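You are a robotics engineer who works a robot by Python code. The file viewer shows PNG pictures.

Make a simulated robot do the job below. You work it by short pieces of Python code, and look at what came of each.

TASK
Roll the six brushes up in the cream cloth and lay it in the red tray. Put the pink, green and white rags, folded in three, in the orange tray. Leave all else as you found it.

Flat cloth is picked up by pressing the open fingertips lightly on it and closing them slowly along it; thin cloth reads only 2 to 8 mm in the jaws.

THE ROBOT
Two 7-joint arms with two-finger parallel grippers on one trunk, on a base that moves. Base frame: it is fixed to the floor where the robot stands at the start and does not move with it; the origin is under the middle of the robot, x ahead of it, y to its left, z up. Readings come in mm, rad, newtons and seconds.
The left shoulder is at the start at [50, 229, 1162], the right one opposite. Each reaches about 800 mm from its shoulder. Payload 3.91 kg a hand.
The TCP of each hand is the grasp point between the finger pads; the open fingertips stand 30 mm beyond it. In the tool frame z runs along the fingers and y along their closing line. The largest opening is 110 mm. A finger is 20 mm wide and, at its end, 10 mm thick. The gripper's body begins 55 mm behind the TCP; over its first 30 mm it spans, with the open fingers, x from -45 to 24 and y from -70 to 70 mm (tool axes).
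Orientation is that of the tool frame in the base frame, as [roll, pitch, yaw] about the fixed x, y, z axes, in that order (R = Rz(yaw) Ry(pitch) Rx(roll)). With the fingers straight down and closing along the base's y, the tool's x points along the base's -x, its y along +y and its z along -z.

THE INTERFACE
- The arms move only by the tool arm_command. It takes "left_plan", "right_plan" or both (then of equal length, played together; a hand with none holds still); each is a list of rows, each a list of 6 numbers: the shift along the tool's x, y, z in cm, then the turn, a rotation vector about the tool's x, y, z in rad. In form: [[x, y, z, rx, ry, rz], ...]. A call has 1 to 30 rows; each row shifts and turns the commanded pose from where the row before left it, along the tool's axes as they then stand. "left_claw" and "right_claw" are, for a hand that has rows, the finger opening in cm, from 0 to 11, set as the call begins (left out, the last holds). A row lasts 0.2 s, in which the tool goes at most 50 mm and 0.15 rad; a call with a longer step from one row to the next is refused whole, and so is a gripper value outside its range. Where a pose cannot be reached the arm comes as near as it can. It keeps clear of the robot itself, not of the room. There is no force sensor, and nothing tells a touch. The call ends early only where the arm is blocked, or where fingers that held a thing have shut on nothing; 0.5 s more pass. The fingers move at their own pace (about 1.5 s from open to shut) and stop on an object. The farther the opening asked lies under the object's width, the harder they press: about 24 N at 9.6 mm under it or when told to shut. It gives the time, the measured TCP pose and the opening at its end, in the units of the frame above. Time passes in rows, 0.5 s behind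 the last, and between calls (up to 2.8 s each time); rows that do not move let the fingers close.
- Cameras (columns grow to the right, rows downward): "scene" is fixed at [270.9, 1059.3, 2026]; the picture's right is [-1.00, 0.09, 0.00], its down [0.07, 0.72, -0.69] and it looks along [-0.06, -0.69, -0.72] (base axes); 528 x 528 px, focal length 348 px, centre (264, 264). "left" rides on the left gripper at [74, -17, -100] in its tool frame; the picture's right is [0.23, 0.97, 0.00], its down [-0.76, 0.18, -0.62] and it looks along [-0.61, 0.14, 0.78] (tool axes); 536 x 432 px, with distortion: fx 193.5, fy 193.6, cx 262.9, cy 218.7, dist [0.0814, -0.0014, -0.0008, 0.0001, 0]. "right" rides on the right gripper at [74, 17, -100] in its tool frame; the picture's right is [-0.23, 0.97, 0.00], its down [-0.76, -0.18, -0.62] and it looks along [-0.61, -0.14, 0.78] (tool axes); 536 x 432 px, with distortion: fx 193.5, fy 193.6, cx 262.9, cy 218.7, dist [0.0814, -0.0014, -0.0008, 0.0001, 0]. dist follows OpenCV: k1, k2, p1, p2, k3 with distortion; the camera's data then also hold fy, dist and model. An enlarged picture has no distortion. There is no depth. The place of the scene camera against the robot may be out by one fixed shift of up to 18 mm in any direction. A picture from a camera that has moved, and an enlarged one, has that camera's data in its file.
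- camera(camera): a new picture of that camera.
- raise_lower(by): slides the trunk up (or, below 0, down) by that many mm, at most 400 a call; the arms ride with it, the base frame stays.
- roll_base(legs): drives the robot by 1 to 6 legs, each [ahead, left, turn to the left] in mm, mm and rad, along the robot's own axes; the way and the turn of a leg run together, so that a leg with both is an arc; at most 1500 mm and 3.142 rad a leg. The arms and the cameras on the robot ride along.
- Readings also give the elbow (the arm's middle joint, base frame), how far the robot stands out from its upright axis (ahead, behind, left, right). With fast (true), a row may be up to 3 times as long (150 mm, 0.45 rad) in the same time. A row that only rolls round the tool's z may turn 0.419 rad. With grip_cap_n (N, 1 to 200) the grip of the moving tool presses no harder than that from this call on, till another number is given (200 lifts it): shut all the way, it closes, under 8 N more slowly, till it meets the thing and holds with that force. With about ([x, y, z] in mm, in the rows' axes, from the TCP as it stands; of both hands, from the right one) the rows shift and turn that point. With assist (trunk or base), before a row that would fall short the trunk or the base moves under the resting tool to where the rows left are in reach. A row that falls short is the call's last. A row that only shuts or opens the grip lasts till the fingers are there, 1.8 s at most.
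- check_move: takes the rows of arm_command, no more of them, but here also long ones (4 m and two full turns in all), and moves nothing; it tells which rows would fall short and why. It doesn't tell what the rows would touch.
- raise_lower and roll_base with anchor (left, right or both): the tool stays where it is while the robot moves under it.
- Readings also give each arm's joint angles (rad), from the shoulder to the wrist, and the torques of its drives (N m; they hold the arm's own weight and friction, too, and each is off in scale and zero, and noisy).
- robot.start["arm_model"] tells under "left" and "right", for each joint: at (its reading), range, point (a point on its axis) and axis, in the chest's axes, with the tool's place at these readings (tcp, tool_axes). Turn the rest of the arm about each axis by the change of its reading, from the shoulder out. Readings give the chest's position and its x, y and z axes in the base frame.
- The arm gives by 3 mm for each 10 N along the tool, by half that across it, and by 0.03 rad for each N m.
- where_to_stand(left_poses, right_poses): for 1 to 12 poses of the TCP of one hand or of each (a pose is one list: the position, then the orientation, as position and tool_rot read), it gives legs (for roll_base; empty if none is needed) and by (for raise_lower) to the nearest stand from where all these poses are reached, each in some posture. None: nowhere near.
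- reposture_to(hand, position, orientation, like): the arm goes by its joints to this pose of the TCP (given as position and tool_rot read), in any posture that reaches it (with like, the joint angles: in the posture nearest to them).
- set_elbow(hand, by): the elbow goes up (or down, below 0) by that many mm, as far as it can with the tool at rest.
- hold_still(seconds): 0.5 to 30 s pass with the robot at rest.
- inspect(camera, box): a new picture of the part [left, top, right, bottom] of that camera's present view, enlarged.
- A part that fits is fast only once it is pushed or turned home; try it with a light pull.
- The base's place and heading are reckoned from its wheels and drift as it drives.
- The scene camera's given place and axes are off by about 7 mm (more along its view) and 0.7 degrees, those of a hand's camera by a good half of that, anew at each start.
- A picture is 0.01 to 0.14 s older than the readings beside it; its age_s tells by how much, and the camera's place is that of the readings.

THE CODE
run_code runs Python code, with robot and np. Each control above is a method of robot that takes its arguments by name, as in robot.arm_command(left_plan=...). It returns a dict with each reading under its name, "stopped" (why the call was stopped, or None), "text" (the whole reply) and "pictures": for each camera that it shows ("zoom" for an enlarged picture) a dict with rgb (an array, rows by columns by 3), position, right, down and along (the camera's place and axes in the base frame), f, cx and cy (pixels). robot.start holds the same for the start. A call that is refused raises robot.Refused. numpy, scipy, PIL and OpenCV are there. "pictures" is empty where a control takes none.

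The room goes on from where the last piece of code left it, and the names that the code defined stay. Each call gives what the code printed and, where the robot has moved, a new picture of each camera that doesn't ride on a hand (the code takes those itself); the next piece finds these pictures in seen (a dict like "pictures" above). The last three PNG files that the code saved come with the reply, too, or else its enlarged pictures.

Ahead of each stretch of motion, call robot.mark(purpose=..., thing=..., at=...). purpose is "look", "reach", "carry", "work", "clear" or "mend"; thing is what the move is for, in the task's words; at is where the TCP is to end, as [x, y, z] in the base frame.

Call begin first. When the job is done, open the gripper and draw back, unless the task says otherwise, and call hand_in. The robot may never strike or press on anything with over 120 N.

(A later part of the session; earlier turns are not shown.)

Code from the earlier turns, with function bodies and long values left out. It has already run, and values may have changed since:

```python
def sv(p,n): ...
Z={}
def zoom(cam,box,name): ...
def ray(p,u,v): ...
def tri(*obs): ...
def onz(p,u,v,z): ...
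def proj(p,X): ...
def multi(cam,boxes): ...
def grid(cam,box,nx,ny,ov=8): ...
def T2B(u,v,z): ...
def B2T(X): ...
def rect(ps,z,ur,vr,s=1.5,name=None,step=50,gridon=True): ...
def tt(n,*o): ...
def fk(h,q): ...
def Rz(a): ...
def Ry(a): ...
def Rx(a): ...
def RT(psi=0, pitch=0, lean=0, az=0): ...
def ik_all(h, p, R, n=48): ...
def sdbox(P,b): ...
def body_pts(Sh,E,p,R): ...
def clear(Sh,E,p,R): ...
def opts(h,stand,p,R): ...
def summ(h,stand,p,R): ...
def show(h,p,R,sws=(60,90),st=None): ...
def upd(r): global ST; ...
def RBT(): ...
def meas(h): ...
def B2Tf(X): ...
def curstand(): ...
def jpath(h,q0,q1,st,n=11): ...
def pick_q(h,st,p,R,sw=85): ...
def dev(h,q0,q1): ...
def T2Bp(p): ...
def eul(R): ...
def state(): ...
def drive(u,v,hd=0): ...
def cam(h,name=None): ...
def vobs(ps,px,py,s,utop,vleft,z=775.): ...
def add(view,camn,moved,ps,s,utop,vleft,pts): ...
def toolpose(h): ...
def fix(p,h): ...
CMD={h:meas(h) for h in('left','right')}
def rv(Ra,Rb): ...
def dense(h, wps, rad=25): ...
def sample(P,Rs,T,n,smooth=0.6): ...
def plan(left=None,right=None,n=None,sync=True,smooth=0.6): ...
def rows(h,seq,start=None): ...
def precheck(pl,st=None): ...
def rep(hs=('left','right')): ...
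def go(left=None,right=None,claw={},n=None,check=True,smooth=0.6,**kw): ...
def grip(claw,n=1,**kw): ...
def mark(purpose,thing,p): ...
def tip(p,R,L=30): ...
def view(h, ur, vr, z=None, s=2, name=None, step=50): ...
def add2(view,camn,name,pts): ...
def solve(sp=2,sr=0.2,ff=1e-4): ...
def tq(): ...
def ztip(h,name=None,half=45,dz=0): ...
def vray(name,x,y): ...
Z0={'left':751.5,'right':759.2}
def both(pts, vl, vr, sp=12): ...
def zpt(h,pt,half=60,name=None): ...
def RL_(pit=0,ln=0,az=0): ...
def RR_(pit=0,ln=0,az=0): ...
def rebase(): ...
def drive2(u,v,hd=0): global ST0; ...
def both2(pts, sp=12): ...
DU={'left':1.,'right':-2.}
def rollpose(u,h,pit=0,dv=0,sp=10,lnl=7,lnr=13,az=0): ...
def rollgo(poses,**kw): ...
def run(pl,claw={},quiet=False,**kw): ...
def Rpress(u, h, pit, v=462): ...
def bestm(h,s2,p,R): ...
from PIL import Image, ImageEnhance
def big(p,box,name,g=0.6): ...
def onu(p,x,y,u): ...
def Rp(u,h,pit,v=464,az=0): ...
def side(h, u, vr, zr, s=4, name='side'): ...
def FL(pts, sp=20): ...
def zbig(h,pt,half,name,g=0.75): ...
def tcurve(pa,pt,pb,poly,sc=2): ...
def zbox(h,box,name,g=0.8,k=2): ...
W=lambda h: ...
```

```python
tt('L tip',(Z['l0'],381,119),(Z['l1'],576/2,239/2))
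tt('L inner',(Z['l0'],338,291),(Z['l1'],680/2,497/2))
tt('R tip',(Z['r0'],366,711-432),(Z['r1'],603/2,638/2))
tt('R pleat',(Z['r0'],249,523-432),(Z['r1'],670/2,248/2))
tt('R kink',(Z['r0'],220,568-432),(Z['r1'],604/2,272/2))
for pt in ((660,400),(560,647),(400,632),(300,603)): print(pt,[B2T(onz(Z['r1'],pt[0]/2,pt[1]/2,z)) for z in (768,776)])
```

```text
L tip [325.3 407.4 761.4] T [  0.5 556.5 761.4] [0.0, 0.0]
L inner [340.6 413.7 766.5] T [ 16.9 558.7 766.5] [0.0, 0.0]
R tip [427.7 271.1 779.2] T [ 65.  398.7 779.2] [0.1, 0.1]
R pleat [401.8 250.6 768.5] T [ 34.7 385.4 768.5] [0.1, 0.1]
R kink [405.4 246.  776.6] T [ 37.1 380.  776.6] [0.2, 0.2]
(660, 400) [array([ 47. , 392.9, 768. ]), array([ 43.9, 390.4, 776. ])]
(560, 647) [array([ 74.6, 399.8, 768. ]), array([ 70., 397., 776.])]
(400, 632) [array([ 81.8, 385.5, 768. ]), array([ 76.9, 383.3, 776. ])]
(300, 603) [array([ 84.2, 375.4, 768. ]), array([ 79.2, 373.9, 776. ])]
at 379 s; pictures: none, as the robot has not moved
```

```python
RLc=RT(-22,0);RRc=RT(70,0)
r=go(left=[tip([9.5,553,768],RLc)+(8,),tip([9.5,553,756],RLc)+(5,)],right=[tip([61.5,388,786],RRc)+(16,),tip([61.5,388,769],RRc)+(6,)],claw={'left':30,'right':36})
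if not r['stopped']:
    grip({'left':0,'right':0},n=6,grip_cap_n=7,quiet=True);grip({'left':0,'right':0},n=1,grip_cap_n=200)
    ztip('left','a');ztip('right','b')
```

```text
left 8 rows; min clearance (79, 'wood', 7, 70) min margin 0.42 end q [ 0.72  0.79 -1.24  2.05  0.92 -1.56  0.78]
right 8 rows; min clearance (73, 'shelf', 3, 85) min margin 0.60 end q [ 1.23  0.25 -1.72  1.62  1.22 -1.37  0.21]
 t381.2 left [  9.  553.6 786.1] err [-0.5  0.6  0.1] [ 0.1  0.1 -0.2] w 29.6 q [ 0.68  0.78 -1.19  2.05  0.91 -1.59  0.76] Ez 984 zc 1162
 t381.2 right [ 61.3 388.1 797.9] err [-0.2  0.1 -1.1] [ 0.  -0.2  0.2] w 35.7 q [ 1.26  0.24 -1.76  1.62  1.24 -1.34  0.21] Ez 1064 zc 1162
 t384.8 left [  8.9 553.4 786.1] err [-0.6  0.4  0.1] [ 0.1  0.1 -0.2] w 2.4 q [ 0.68  0.78 -1.19  2.05  0.91 -1.59  0.76] Ez 984 zc 1162
 t384.8 right [ 61.3 388.2 797.9] err [-0.2  0.2 -1.1] [ 0.  -0.2 -0.1] w 2.0 q [ 1.25  0.24 -1.75  1.62  1.24 -1.34  0.22] Ez 1063 zc 1162
at 385 s; pictures: scene, a.png, b.png
```

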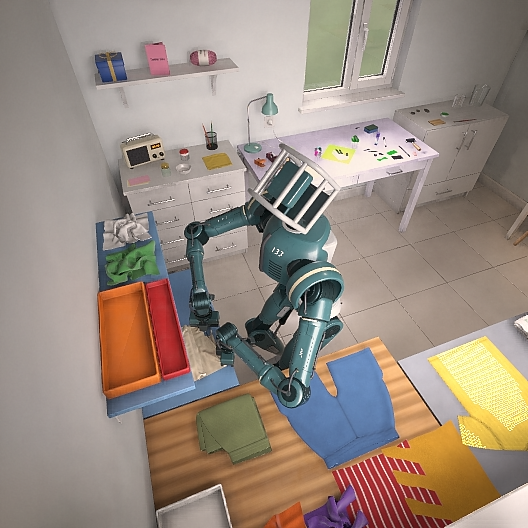

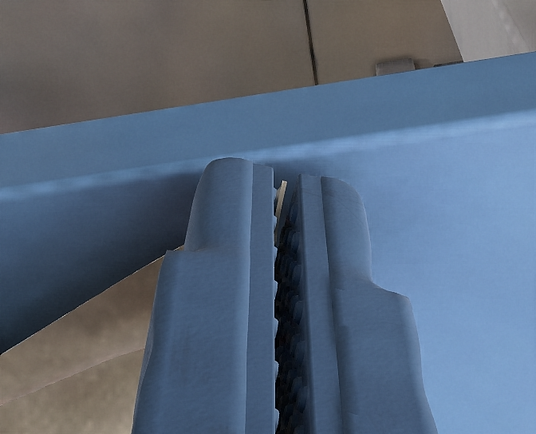

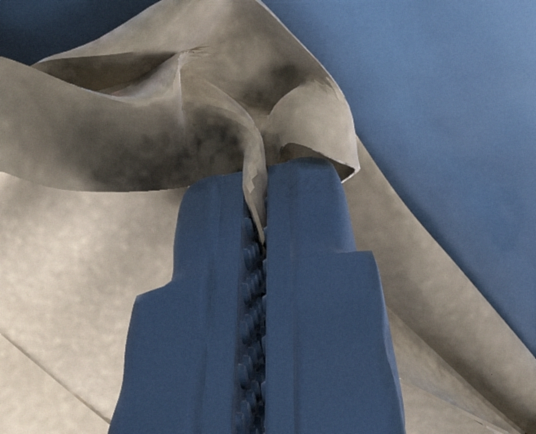

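```python
def F2(pts,sp=16):
    # (uL,vL,psiL,uR,vR,psiR,h,pitch[,speed])
    return dict(left=[tip([q[0],q[1],Z0['left']+q[6]],RT(q[2],q[7]))+(q[8] if len(q)>8 else sp,) for q in pts],right=[tip([q[3],q[4],Z0['right']+q[6]],RT(q[5],q[7]))+(q[8] if len(q)>8 else sp,) for q in pts])
mark('work','near flap of the cream cloth',[215,450,795])
r=go(**F2([(12,556,-15,52,372,62,35,2,14),(30,564,10,42,328,38,80,8,18)]))
cam('left','l');cam('right','r');view('scene',(0,180),(230,620),z=790,s=2.7,name='vs');tq()
```

```text
left 7 rows; min clearance (91, 'wood', 0, 65) min margin 0.28 end q [ 0.71  0.82 -1.02  2.22  0.91 -1.72  1.34]
right 7 rows; min clearance (77, 'shelf', 3, 85) min margin 0.49 end q [ 1.31  0.49 -1.65  2.03  1.13 -1.49  0.9 ]
 t386.7 left [ 25.1 560.5 862.3] err [-0.7 -3.5  1.1] [-0.4  0.2 -0.6] w 2.7 q [ 0.7   0.81 -1.02  2.22  0.92 -1.72  1.33] Ez 997 zc 1162
 t386.7 right [ 38.1 332.2 869.4] err [0.3 4.2 0.5] [ 0.8 -0.4 -0.1] w 2.4 q [ 1.32  0.48 -1.67  2.03  1.13 -1.46  0.92] Ez 1091 zc 1162
  tq {'left': [7.84, 8.54, 5.69, 1.06, -0.97, -2.0, 0.12], 'right': [14.27, 2.34, 2.41, 1.46, -0.2, -2.34, -0.02]}
at 387 s; pictures: scene, l.png, r.png, vs.png
```

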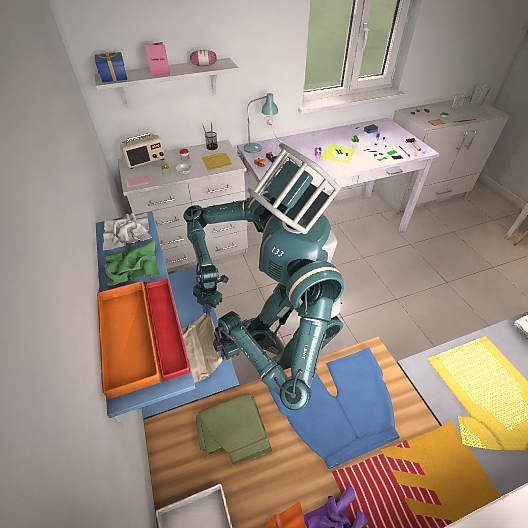

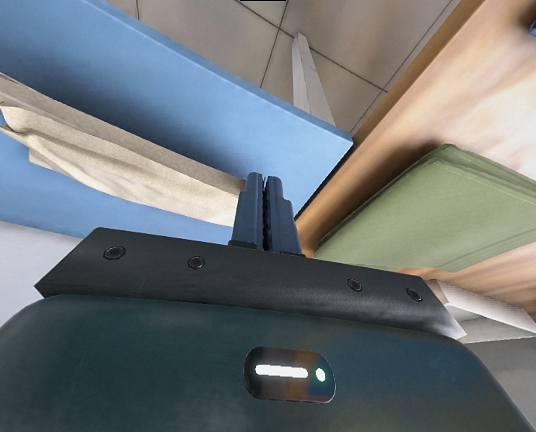

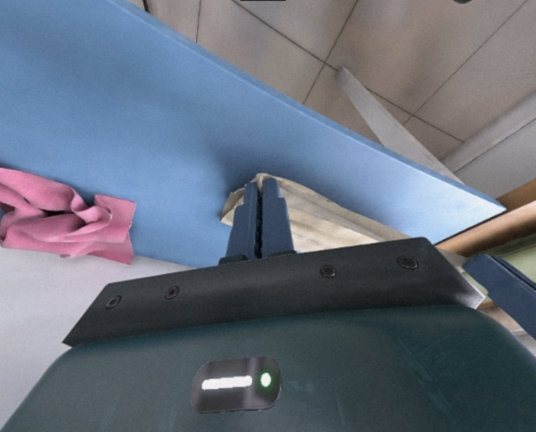

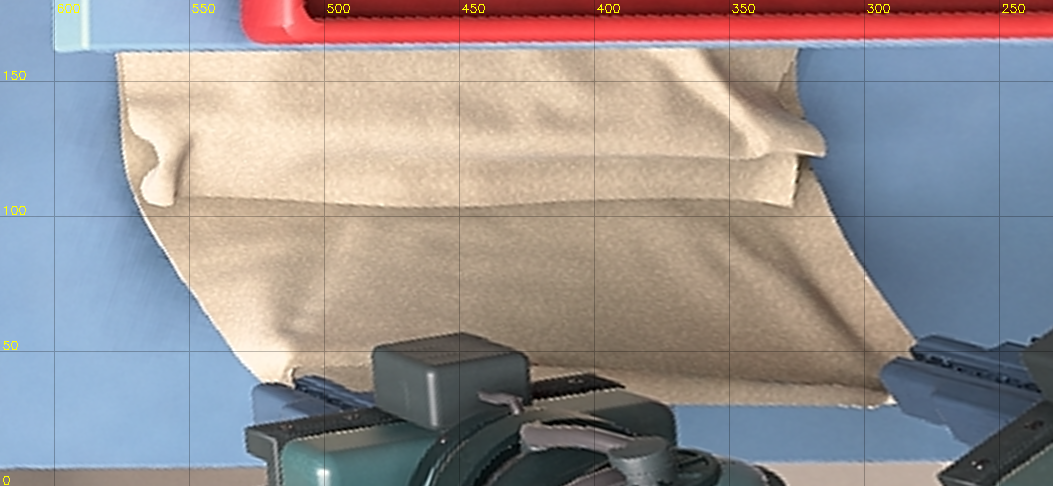

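```python
r=go(**F2([(38,557,15,50,339,33,84,10,8),(75,557,30,86,339,18,106,20,16)]))
zbig('left',(90,470,830),110,'a',1.0);zbig('right',(95,420,835),110,'b',1.0);view('scene',(0,180),(230,620),z=800,s=2.7,name='vs');tq()
```

```text
left 6 rows; min clearance (92, 'shelf', 5, 65) min margin 0.28 end q [ 0.76  0.8  -1.03  2.23  0.75 -1.68  1.69]
right 6 rows; min clearance (79, 'shelf', 5, 85) min margin 0.49 end q [ 1.34  0.45 -1.63  2.02  0.96 -1.52  1.28]
 t388.9 left [ 64.9 557.4 886.5] err [0.1 0.4 0.8] [0.3 0.3 0.1] w 2.4 q [ 0.69  0.77 -0.95  2.23  0.72 -1.73  1.64] Ez 989 zc 1162
 t388.9 right [ 76.6 340.  891.5] err [ 0.8  1.  -1.9] [-0.1 -0.1 -0.1] w 2.0 q [ 1.32  0.45 -1.62  2.02  0.95 -1.53  1.28] Ez 1090 zc 1162
  tq {'left': [8.93, 3.66, 5.09, 2.55, -0.54, -0.25, -0.03], 'right': [14.86, 0.43, 4.07, 2.84, -0.24, -0.23, 0.0]}
at 390 s; pictures: scene, a.png, b.png, vs.png
```

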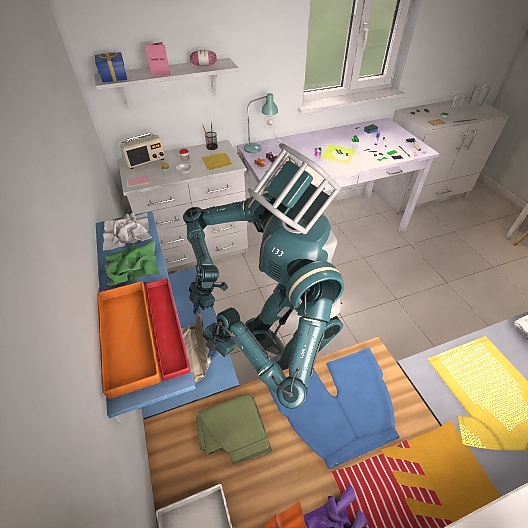

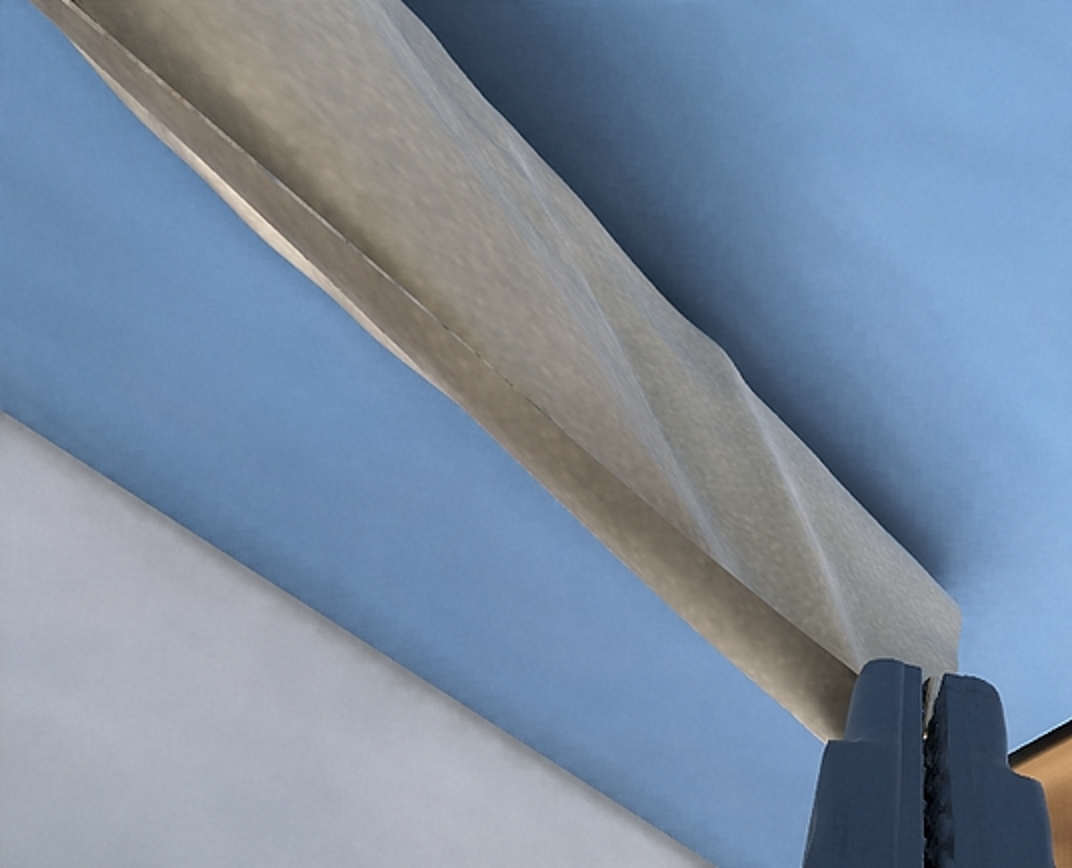

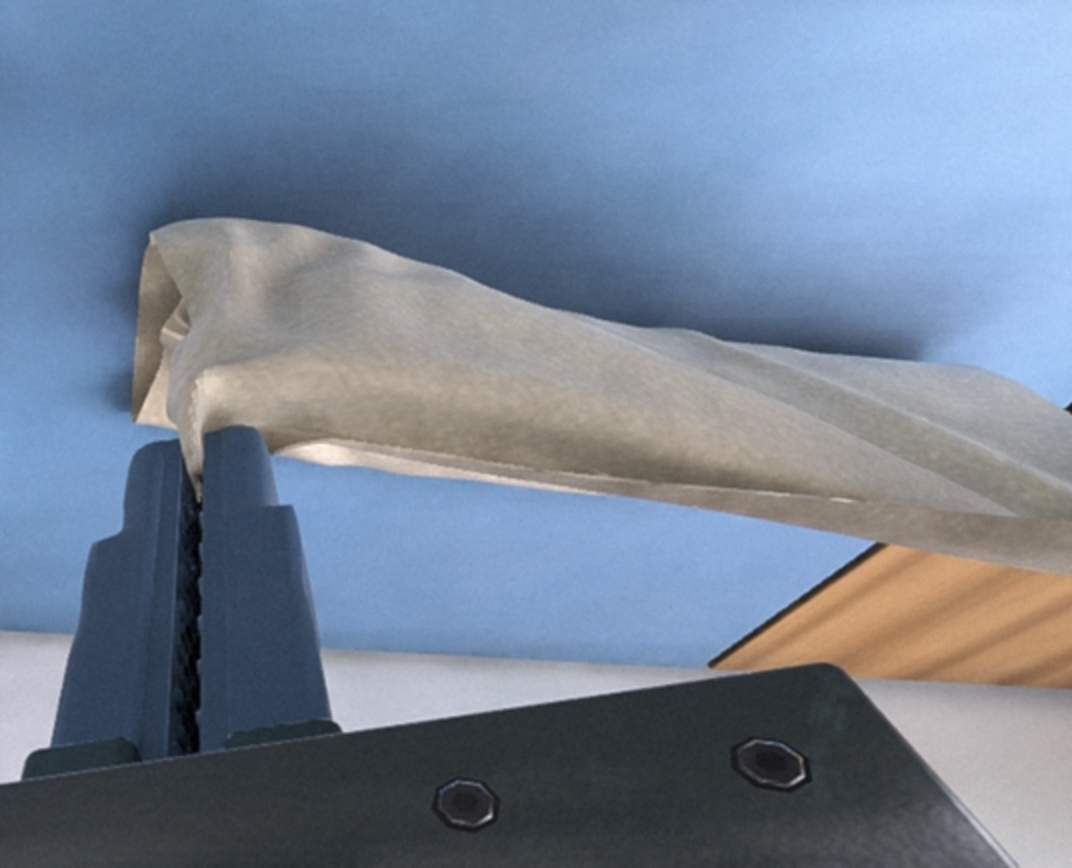

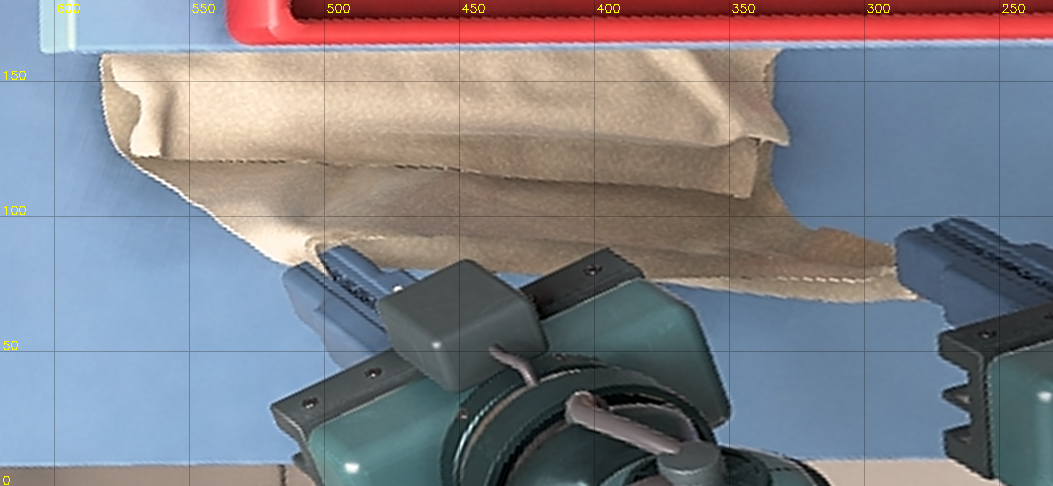

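```python
r=go(**F2([(120,560,45,130,340,2,100,28,16),(165,563,60,178,341,-12,88,30,16),(197,565,70,212,342,-20,52,22,14),(201,566,74,218,343,-22,20,12,10)]))
cam('left','l');cam('right','r');view('left',(120,270),(380,620),z=757,s=3.5,name='vl');view('right',(120,270),(290,520),z=764,s=3.5,name='vr');tq()
```

```text
left 14 rows; min clearance (46, 'shelf', 9, 60) min margin 0.30 end q [ 0.82  0.54 -1.    1.5   0.79 -1.47  2.05]
right 14 rows; min clearance (34, 'shelf', 8, 85) min margin 0.50 end q [ 1.24  0.24 -1.61  1.24  1.12 -1.25  1.46]
 t393.6 left [194.7 564.8 801.9] err [-0.1 -1.2  1.1] [ 0.1 -0.1 -0.3] w 2.4 q [ 0.72  0.47 -0.83  1.5   0.67 -1.56  1.97] Ez 957 zc 1161
 t393.6 right [212.5 344.6 807.7] err [ 0.7  1.6 -0.8] [ 0.1 -0.4 -0. ] w 2.0 q [ 1.16  0.24 -1.48  1.23  1.01 -1.32  1.42] Ez 1042 zc 1161
  tq {'left': [11.49, 3.9, 5.28, 3.27, -0.83, -0.29, 0.04], 'right': [18.72, 0.44, 3.43, 2.52, -0.49, -0.5, 0.1]}
at 394 s; pictures: scene, r.png, vl.png, vr.png
```

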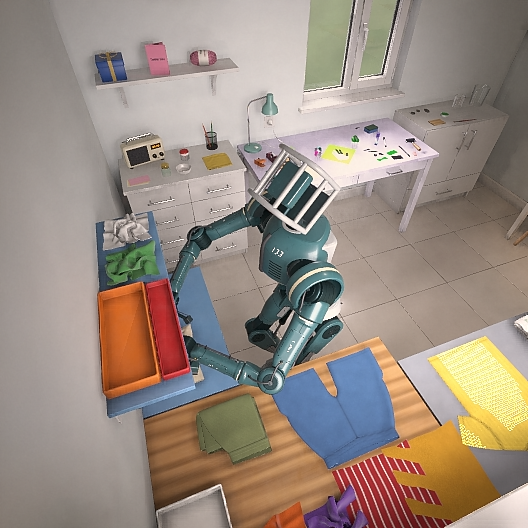

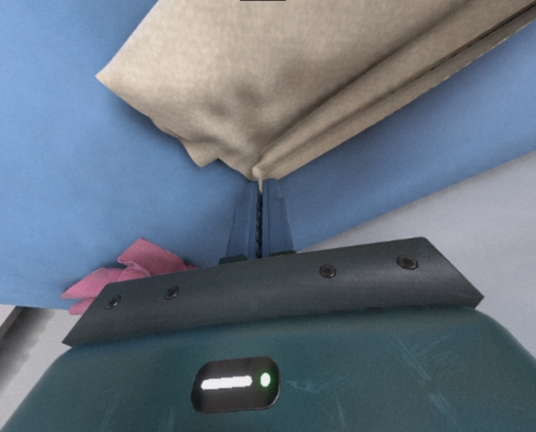

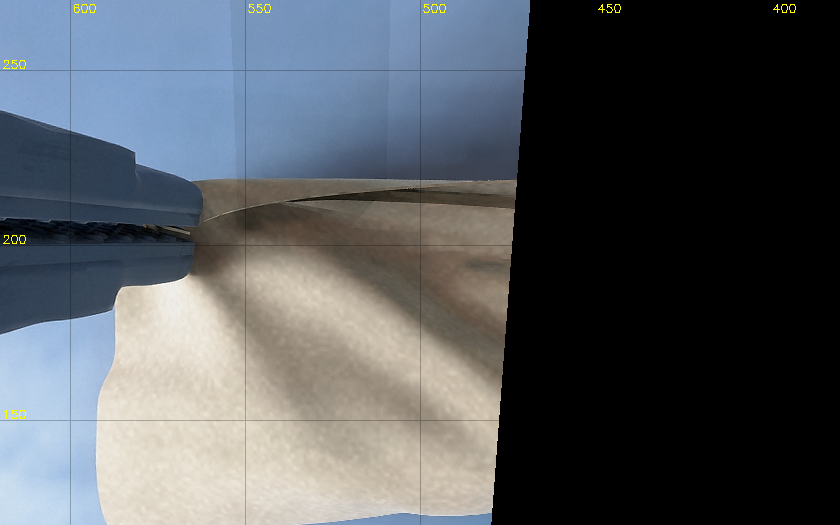

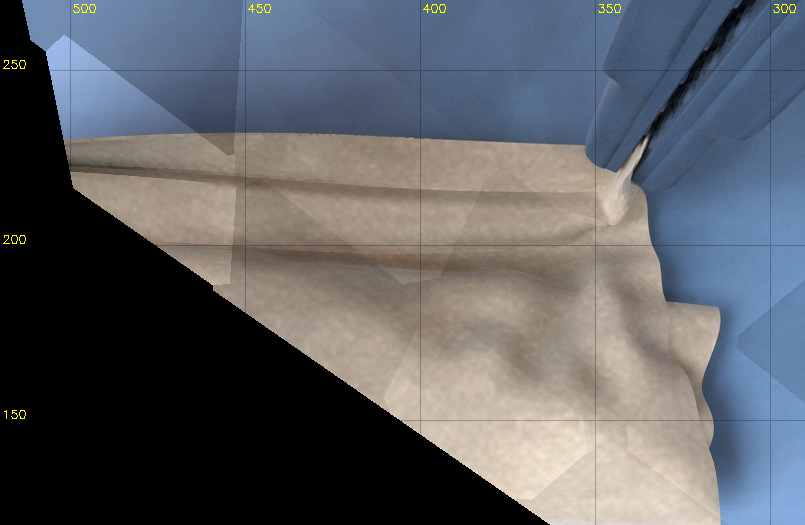

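```python
r=go(**F2([(207,563,88,231,345,-28,12,8,6),(208,562,92,233,346,-30,5,5,4)]))
cam('right','r0');cam('left','l0')
grip({'left':18,'right':18},n=1,quiet=True)
mark('reach','ends of the rolled cloth',[150,450,835])
r=go(left=[tip([210,563,775],RT(90,6))+(12,),tip([190,580,800],RT(30,6))+(25,),tip([150,590,802],RL_(0,8))+(25,)],right=[tip([235,345,783],RT(-28,6))+(12,),tip([200,322,808],RT(20,6))+(25,),tip([158,305,808],RR_(0,8))+(25,)],claw={'left':100,'right':100})
view('left',(80,260),(400,620),z=760,s=3.5,name='vl');view('right',(80,260),(280,500),z=767,s=3.5,name='vr');view('scene',(60,180),(280,620),z=765,s=3,name='vs')
```

```text
left 12 rows; min clearance (64, 'shelf', 0, 50) min margin 0.43 end q [ 0.79  0.4  -0.85  1.3   0.75 -1.58  2.21]
right 12 rows; min clearance (50, 'shelf', 8, 75) min margin 0.52 end q [ 1.16  0.12 -1.44  0.94  1.13 -1.34  1.36]
 t396.5 left [204.9 562.  787.5] err [-0.5 -0.   1.1] [ 0.3  0.1 -0.4] w 2.4 q [ 0.75  0.36 -0.76  1.31  0.67 -1.62  2.17] Ez 955 zc 1161
 t396.5 right [230.1 347.1 793.2] err [-0.3  1.1 -0.9] [-0.  -0.3  0.3] w 2.0 q [ 1.16  0.11 -1.43  0.95  1.11 -1.35  1.36] Ez 1039 zc 1161
left 25 rows; min clearance (30, 'shelf', 22, 45) min margin 0.23 end q [ 0.64  0.53 -0.6   1.6   0.9  -1.77 -0.98]
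right 25 rows; min clearance (23, 'shelf', 9, 75) min margin 0.53 end q [ 1.14  0.47 -1.37  1.48  1.27 -1.42 -0.6 ]
 t402.6 left [150.3 595.  832.3] err [0.3 0.9 0.6] [ 0.2  0.3 -0.2] w 99.6 q [ 0.95  0.74 -1.13  1.59  1.23 -1.48 -0.83] Ez 1029 zc 1162
 t402.6 right [158.1 301.5 836.6] err [ 0.1  0.6 -1.1] [-0.1 -0.   0.1] w 99.6 q [ 1.26  0.47 -1.55  1.48  1.38 -1.31 -0.57] Ez 1074 zc 1162
at 403 s; pictures: scene, vl.png, vr.png, vs.png
```

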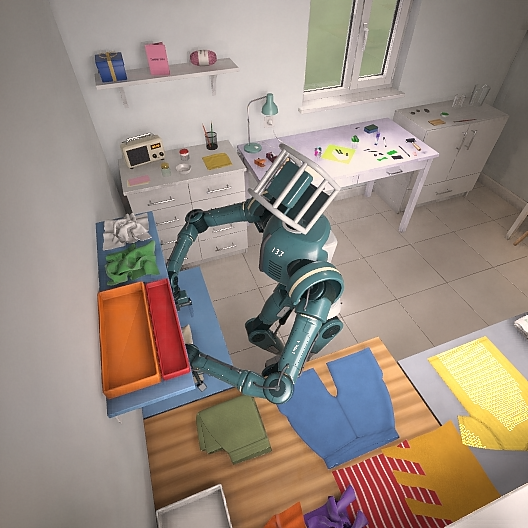

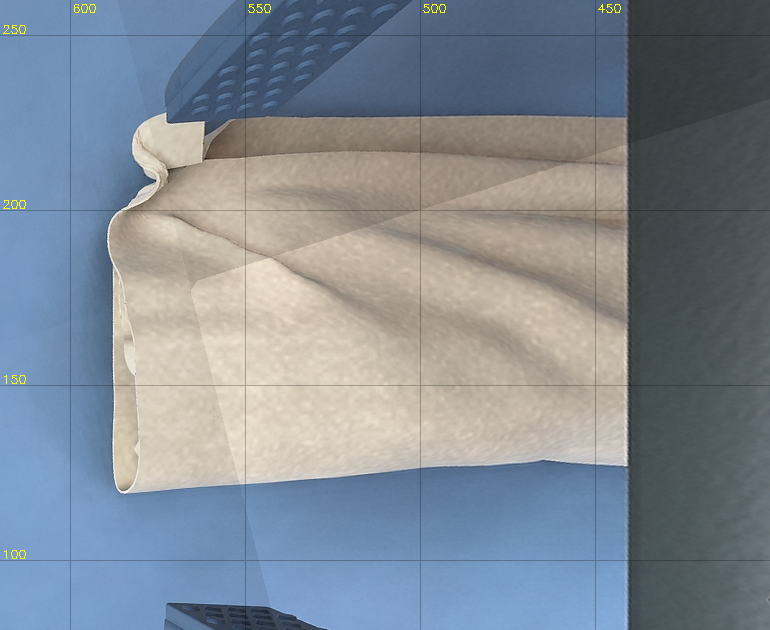

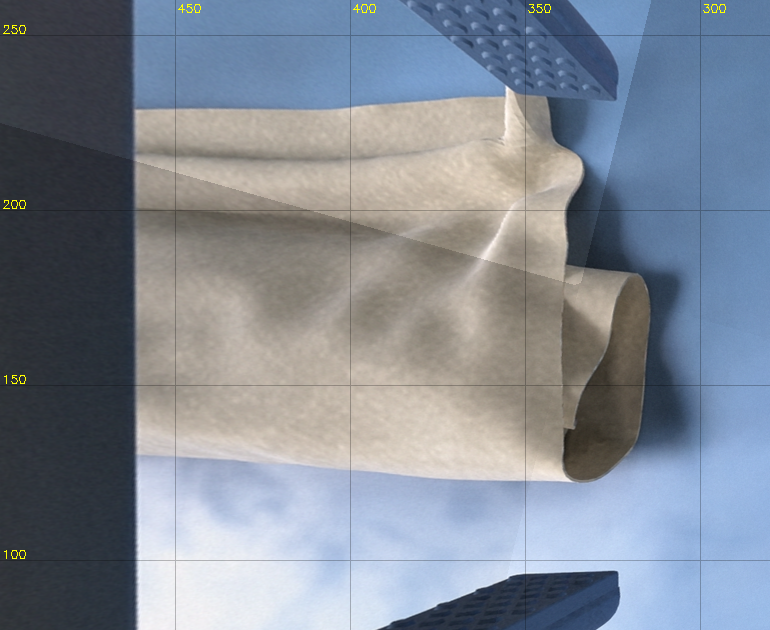

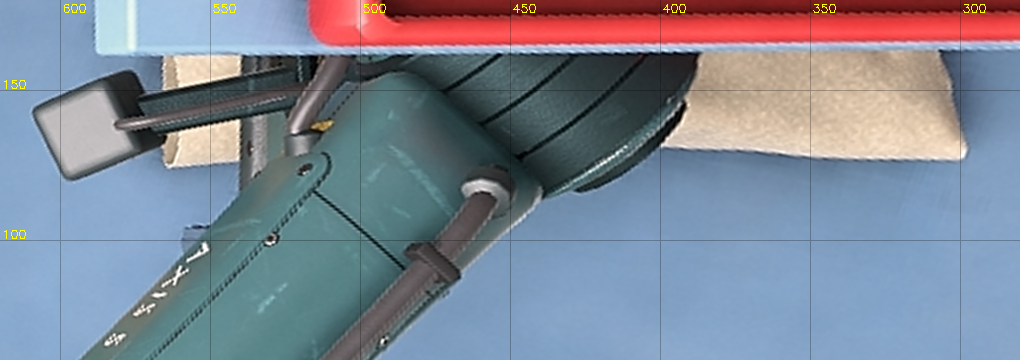

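```python
zbig('left',(160,580,760),62,'l0',1.0);zbig('right',(160,325,772),62,'r0',0.8);zbig('scene',(140,575,760),14,'s0',1.2)
```

```text
at 403 s; pictures: l0.png, r0.png, s0.png
```

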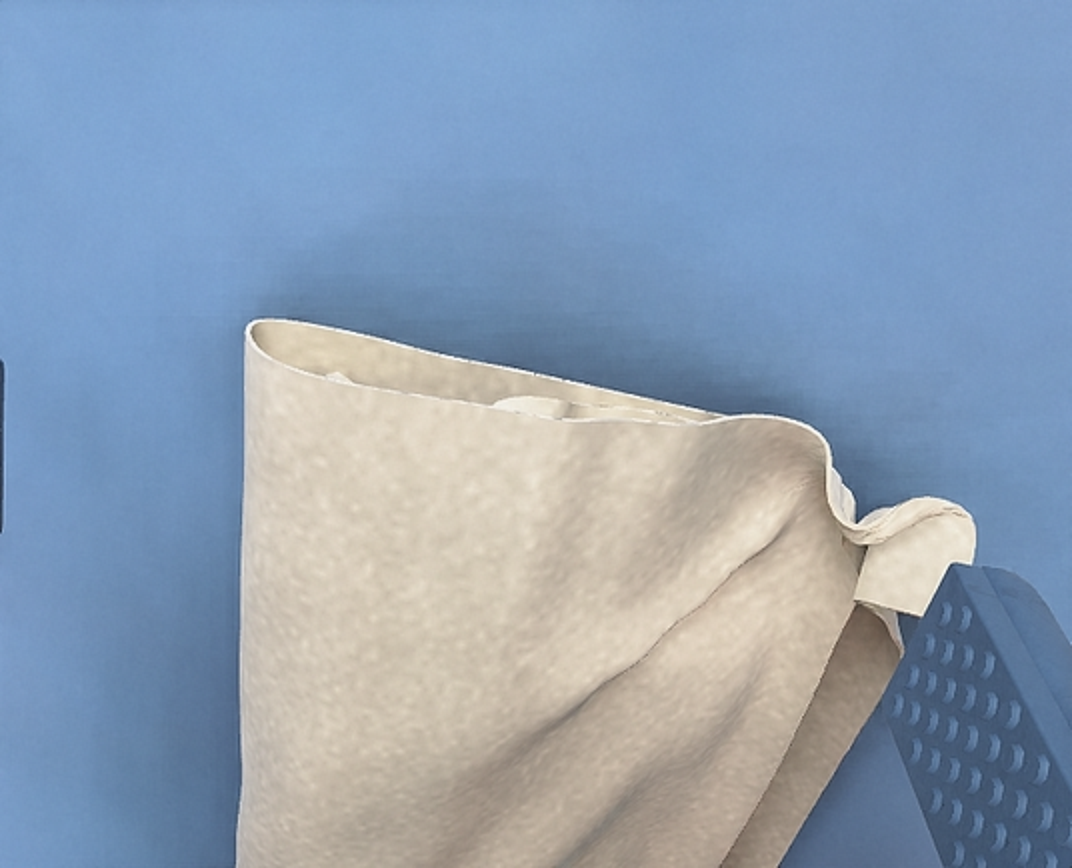

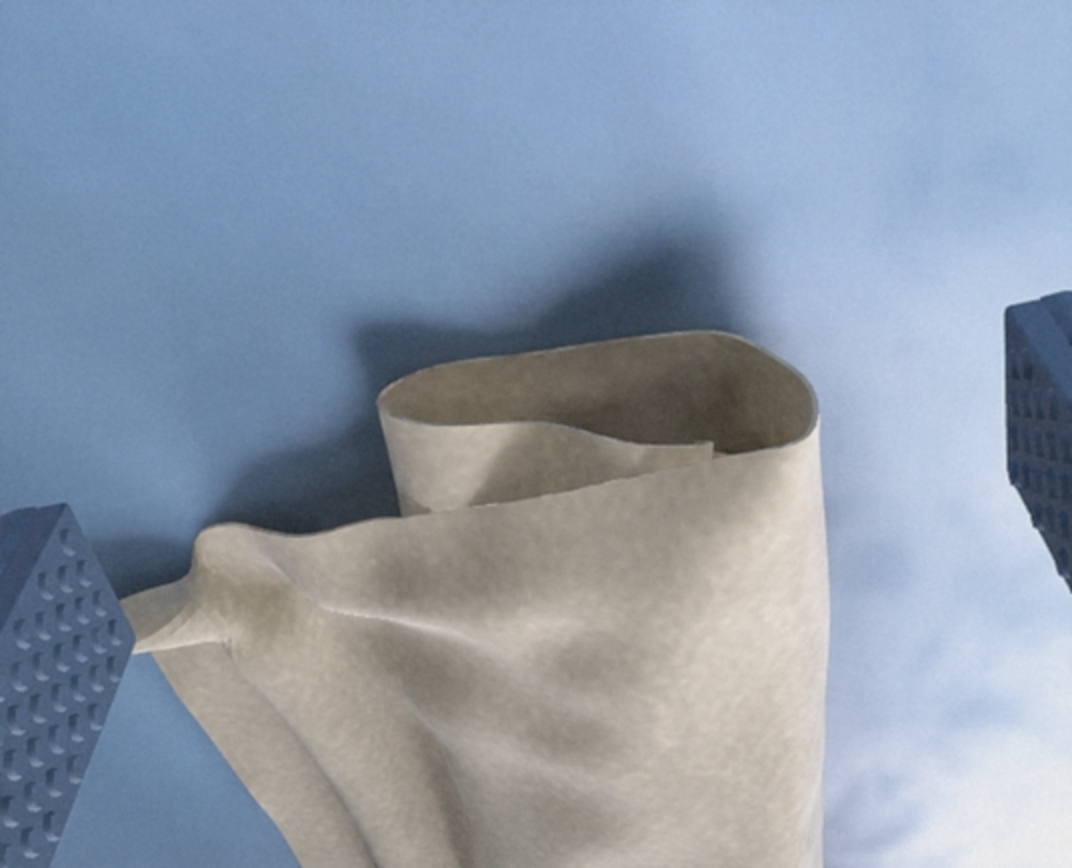

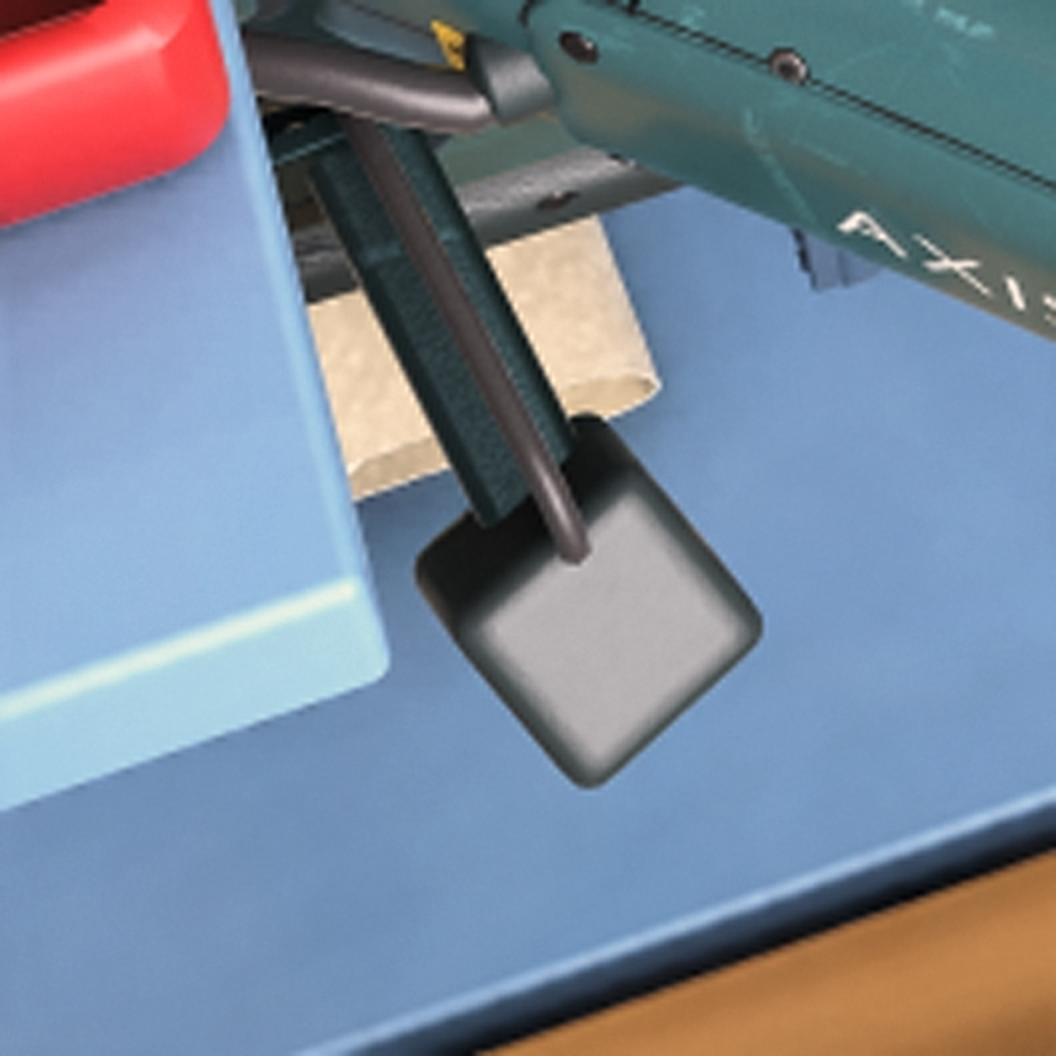

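```python
r=go(left=[tip([156,577,782],RL_(0,3))+(14,),tip([156,575,762],RL_(0,0))+(10,),tip([156,575,753.5],RL_(0,0))+(5,)],right=[tip([153,322,795],RR_(0,3))+(14,),tip([153,326,772],RR_(0,0))+(10,),tip([153,326,762.5],RR_(0,0))+(5,)],claw={'left':85,'right':73})
ztip('left','a',70);ztip('right','b',70)
```

```text
left 7 rows; min clearance (39, 'shelf', 0, 70) min margin 0.49 end q [ 0.92  0.6  -1.19  1.47  1.05 -1.5  -0.78]
right 7 rows; min clearance (27, 'shelf', 0, 85) min margin 0.65 end q [ 1.21  0.32 -1.62  1.35  1.27 -1.34 -0.5 ]
 t404.5 left [155.8 576.2 784.2] err [-0.2  1.2  0.7] [-0.  -0.2 -0.1] w 84.7 q [ 0.94  0.61 -1.23  1.48  1.07 -1.48 -0.77] Ez 1011 zc 1162
 t404.5 right [153.  326.4 791.3] err [ 0.   0.4 -1.2] [ 0.  -0.1  0.1] w 72.4 q [ 1.22  0.31 -1.63  1.34  1.27 -1.33 -0.5 ] Ez 1056 zc 1162
at 404 s; pictures: scene, a.png, b.png
```

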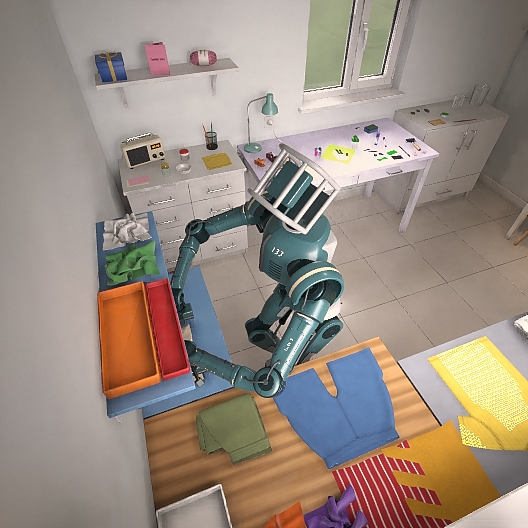

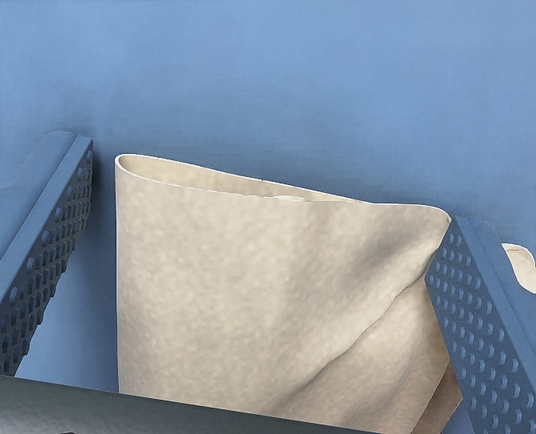

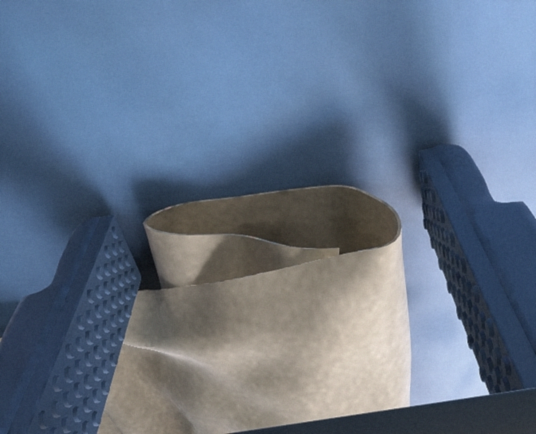

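```python
import inspect as _i
state()
```

```text
t 404.5 stand [-333.9  388.6   -0.4 1161.8] stopped None
  left [155.8 576.2 784.2] z [ 0. -0. -1.] y [ 1. -0.  0.] w 84.7 q [ 0.94  0.61 -1.23  1.48  1.07 -1.48 -0.77] E [ -63.  778. 1011.]
  right [153.  326.4 791.3] z [ 0.  0. -1.] y [-1. -0. -0.] w 72.4 q [ 1.22  0.31 -1.63  1.34  1.27 -1.33 -0.5 ] E [  -4.   81. 1056.]
at 404 s; pictures: none, as the robot has not moved
```

```python
ztip('left','zl',half=70); ztip('right','zr',half=70); cam('scene','sc')
print(DU, CMD)
```

```text
{'left': 1.0, 'right': -2.0} {'left': (array([156. , 575. , 783.5]), array([[-0.,  1.,  0.],
       [ 1.,  0.,  0.],
       [ 0.,  0., -1.]])), 'right': (array([153. , 326. , 792.5]), array([[-0., -1.,  0.],
       [-1.,  0.,  0.],
       [-0.,  0., -1.]]))}
at 404 s; pictures: zl.png, zr.png, sc.png
```

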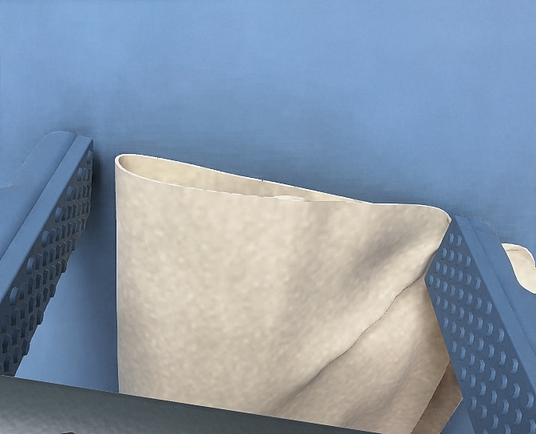

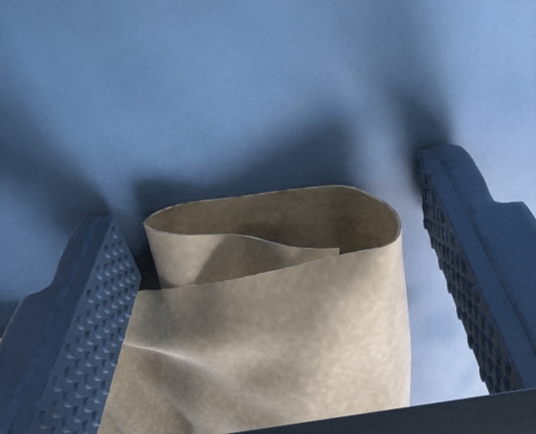

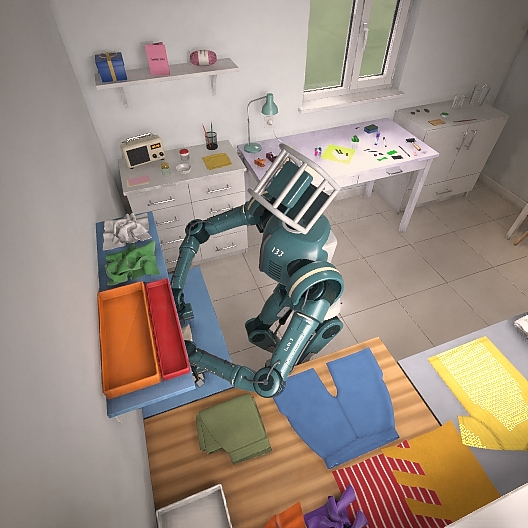

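```python
mark('reach','cream cloth roll',[156,572,783.5])
r=go(left=[tip([156,573,753.5],RL_(0,0))],right=[tip([153,328.5,762.0],RR_(0,0))],claw={'left':0,'right':0},n=20,grip_cap_n=12,check=False)
tq()
ztip('left','zl',half=70); ztip('right','zr',half=70)
```

```text
t412.0 left [156.4 574.4 784.4] err [0.4 1.4 0.9] [ 0.1  0.  -0.1] w 4.1 q [ 0.94  0.61 -1.23  1.47  1.07 -1.48 -0.77] Ez 1011 zc 1162
 t412.0 right [153.1 328.4 791. ] err [ 0.1 -0.1 -1. ] [ 0.1 -0.2  0.1] w 3.1 q [ 1.22  0.31 -1.63  1.34  1.27 -1.33 -0.5 ] Ez 1056 zc 1162
  tq {'left': [12.3, 2.24, 5.93, 2.62, -0.02, -0.12, -0.04], 'right': [17.94, -0.68, 3.69, 2.87, -0.07, -0.01, 0.06]}
at 412 s; pictures: scene, zl.png, zr.png
```

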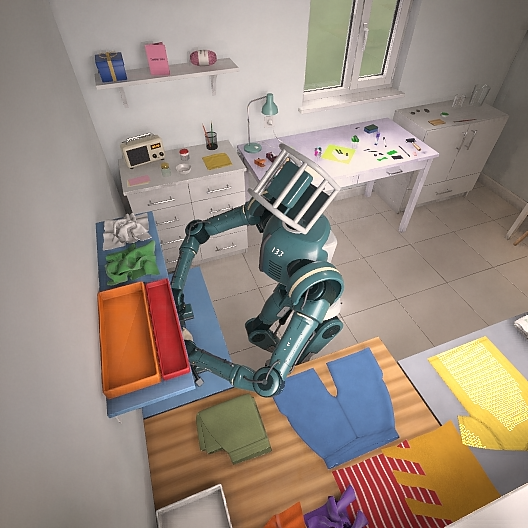

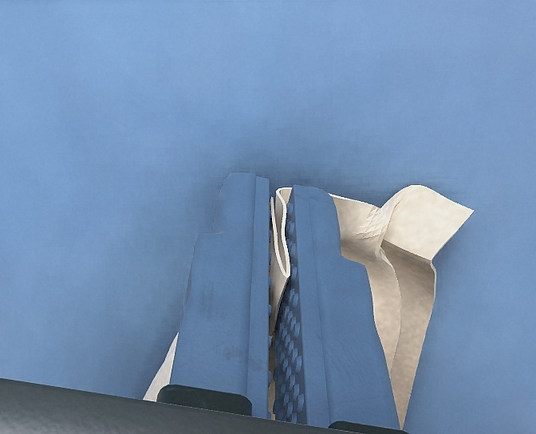

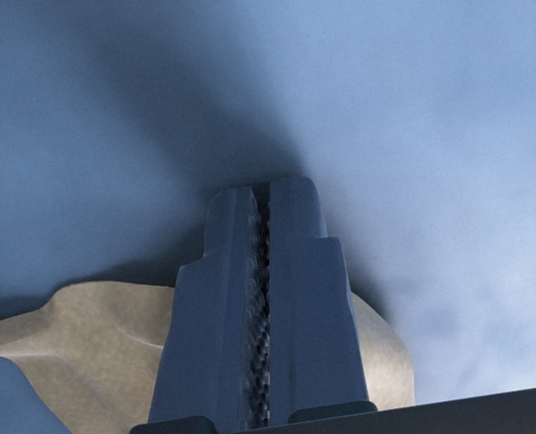

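```python
zbig('right',T2B(153,328,775),25,'zr',0.55); cam('right','cr'); cam('left','cl')
```

```text
Traceback (most recent call last):
  File "code184", line 1, in <module>
    zbig('right',T2B(153,328,775),25,'zr',0.55); cam('right','cr'); cam('left','cl')
    ~~~~^^^^^^^^^^^^^^^^^^^^^^^^^^^^^^^^^^^^^^^
  File "code125", line 2, in zbig
    p=zpt(h,pt,half,name);im=np.array(Image.fromarray(p['rgb']).resize((p['rgb'].shape[1]*2,p['rgb'].shape[0]*2),Image.BICUBIC));Image.fromarray(((im/255.)**g*255).astype(np.uint8)).save(name+'.png');return p
  File "code45", line 5, in zpt
    q=fix(robot.inspect(camera=h,box=b)['pictures']['zoom'],h);Z[name or 'z'+h]=q;sv(q,(name or 'z'+h)+'.png');return q
          ~~~~~~~~~~~~~^^^^^^^^^^^^^^^^
Refused: -636 is not a number from 0 to 536
at 412 s; pictures: none, as the robot has not moved
```

```python
zbig('right',[153,328,778],28,'zr',0.5); cam('right','cr'); cam('left','cl')
```

```text
at 412 s; pictures: zr.png, cr.png, cl.png
```

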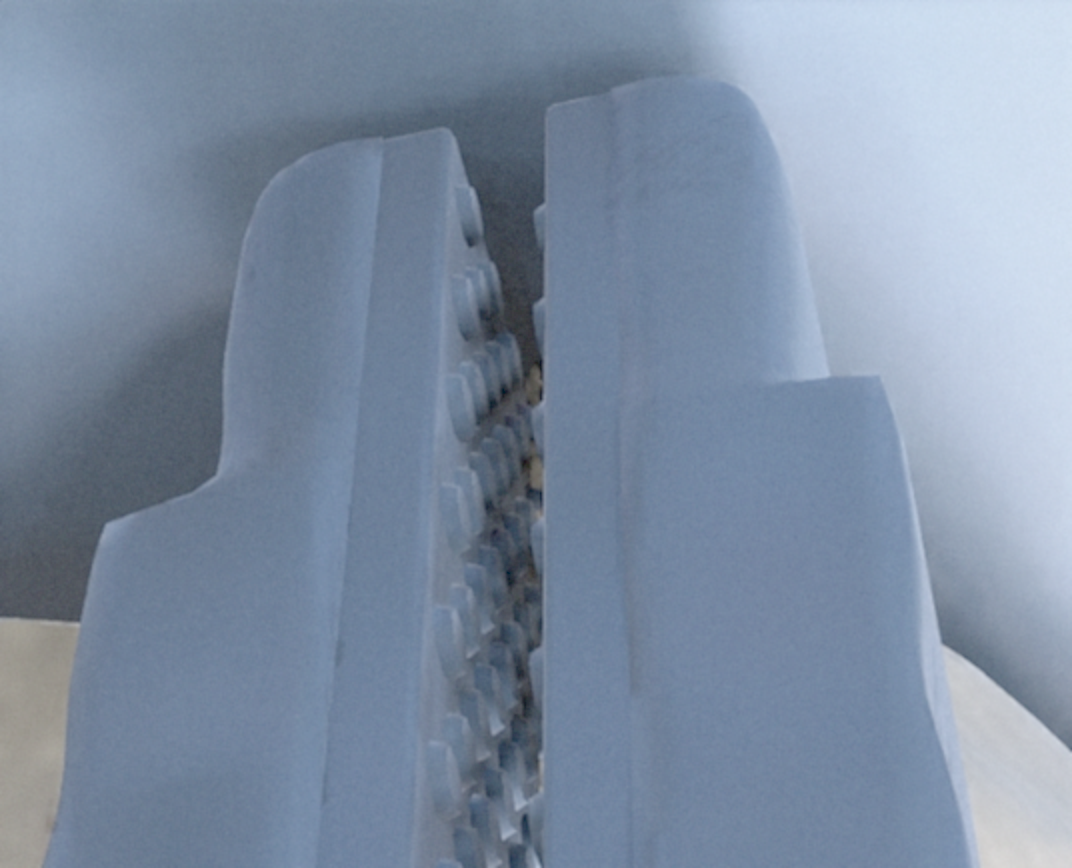

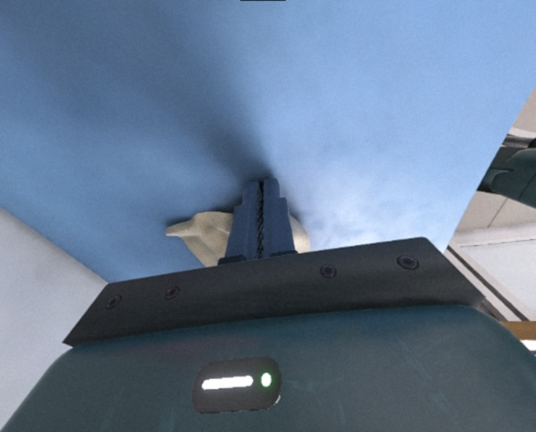

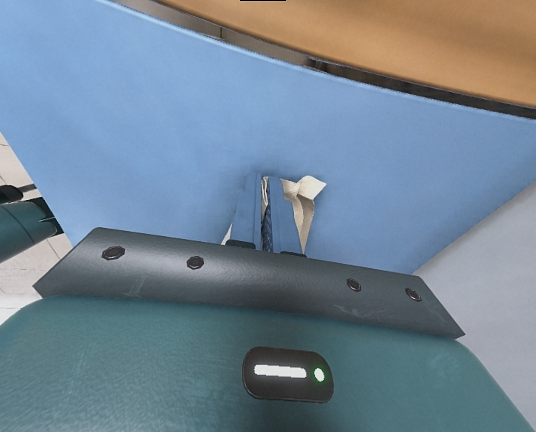

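```python
r=grip({'left':0,'right':0},n=2,grip_cap_n=200)
if not r['stopped']:
    mark('carry','cream cloth roll',[152,572,805])
    r=go(left=[tip([155,572,775],RL_(0,0))+(5,)],right=[tip([152,329.5,783],RR_(0,0))+(5,)],check=False)
    tq()
ztip('left','zl',half=70); ztip('right','zr',half=70)
zpt('scene',[150,440,790],45,'zs')
```

```text
t412.5 left [155.8 573.5 784.5] err [-0.2  0.5  1. ] [0.2 0.  0. ] w 3.7 q [ 0.94  0.6  -1.23  1.48  1.07 -1.48 -0.76] Ez 1011 zc 1162
 t412.5 right [153.1 328.4 791. ] err [ 0.1 -0.1 -1. ] [ 0.  -0.2  0.1] w 3.1 q [ 1.22  0.31 -1.63  1.34  1.27 -1.33 -0.5 ] Ez 1056 zc 1162
 t413.9 left [155.2 572.6 805.2] err [0.2 0.6 0.2] [ 0.1 -0.  -0.1] w 3.7 q [ 0.96  0.62 -1.21  1.52  1.09 -1.53 -0.75] Ez 1017 zc 1162
 t413.9 right [152.3 329.  812.3] err [ 0.3 -0.5 -0.7] [ 0.1 -0.2  0.1] w 3.1 q [ 1.25  0.33 -1.61  1.39  1.29 -1.38 -0.48] Ez 1065 zc 1162
  tq {'left': [12.64, 2.39, 6.34, 2.48, 0.05, -0.26, -0.04], 'right': [18.4, -0.51, 3.89, 2.28, -0.06, -0.17, 0.06]}
at 415 s; pictures: scene, zl.png, zr.png, zs.png
```

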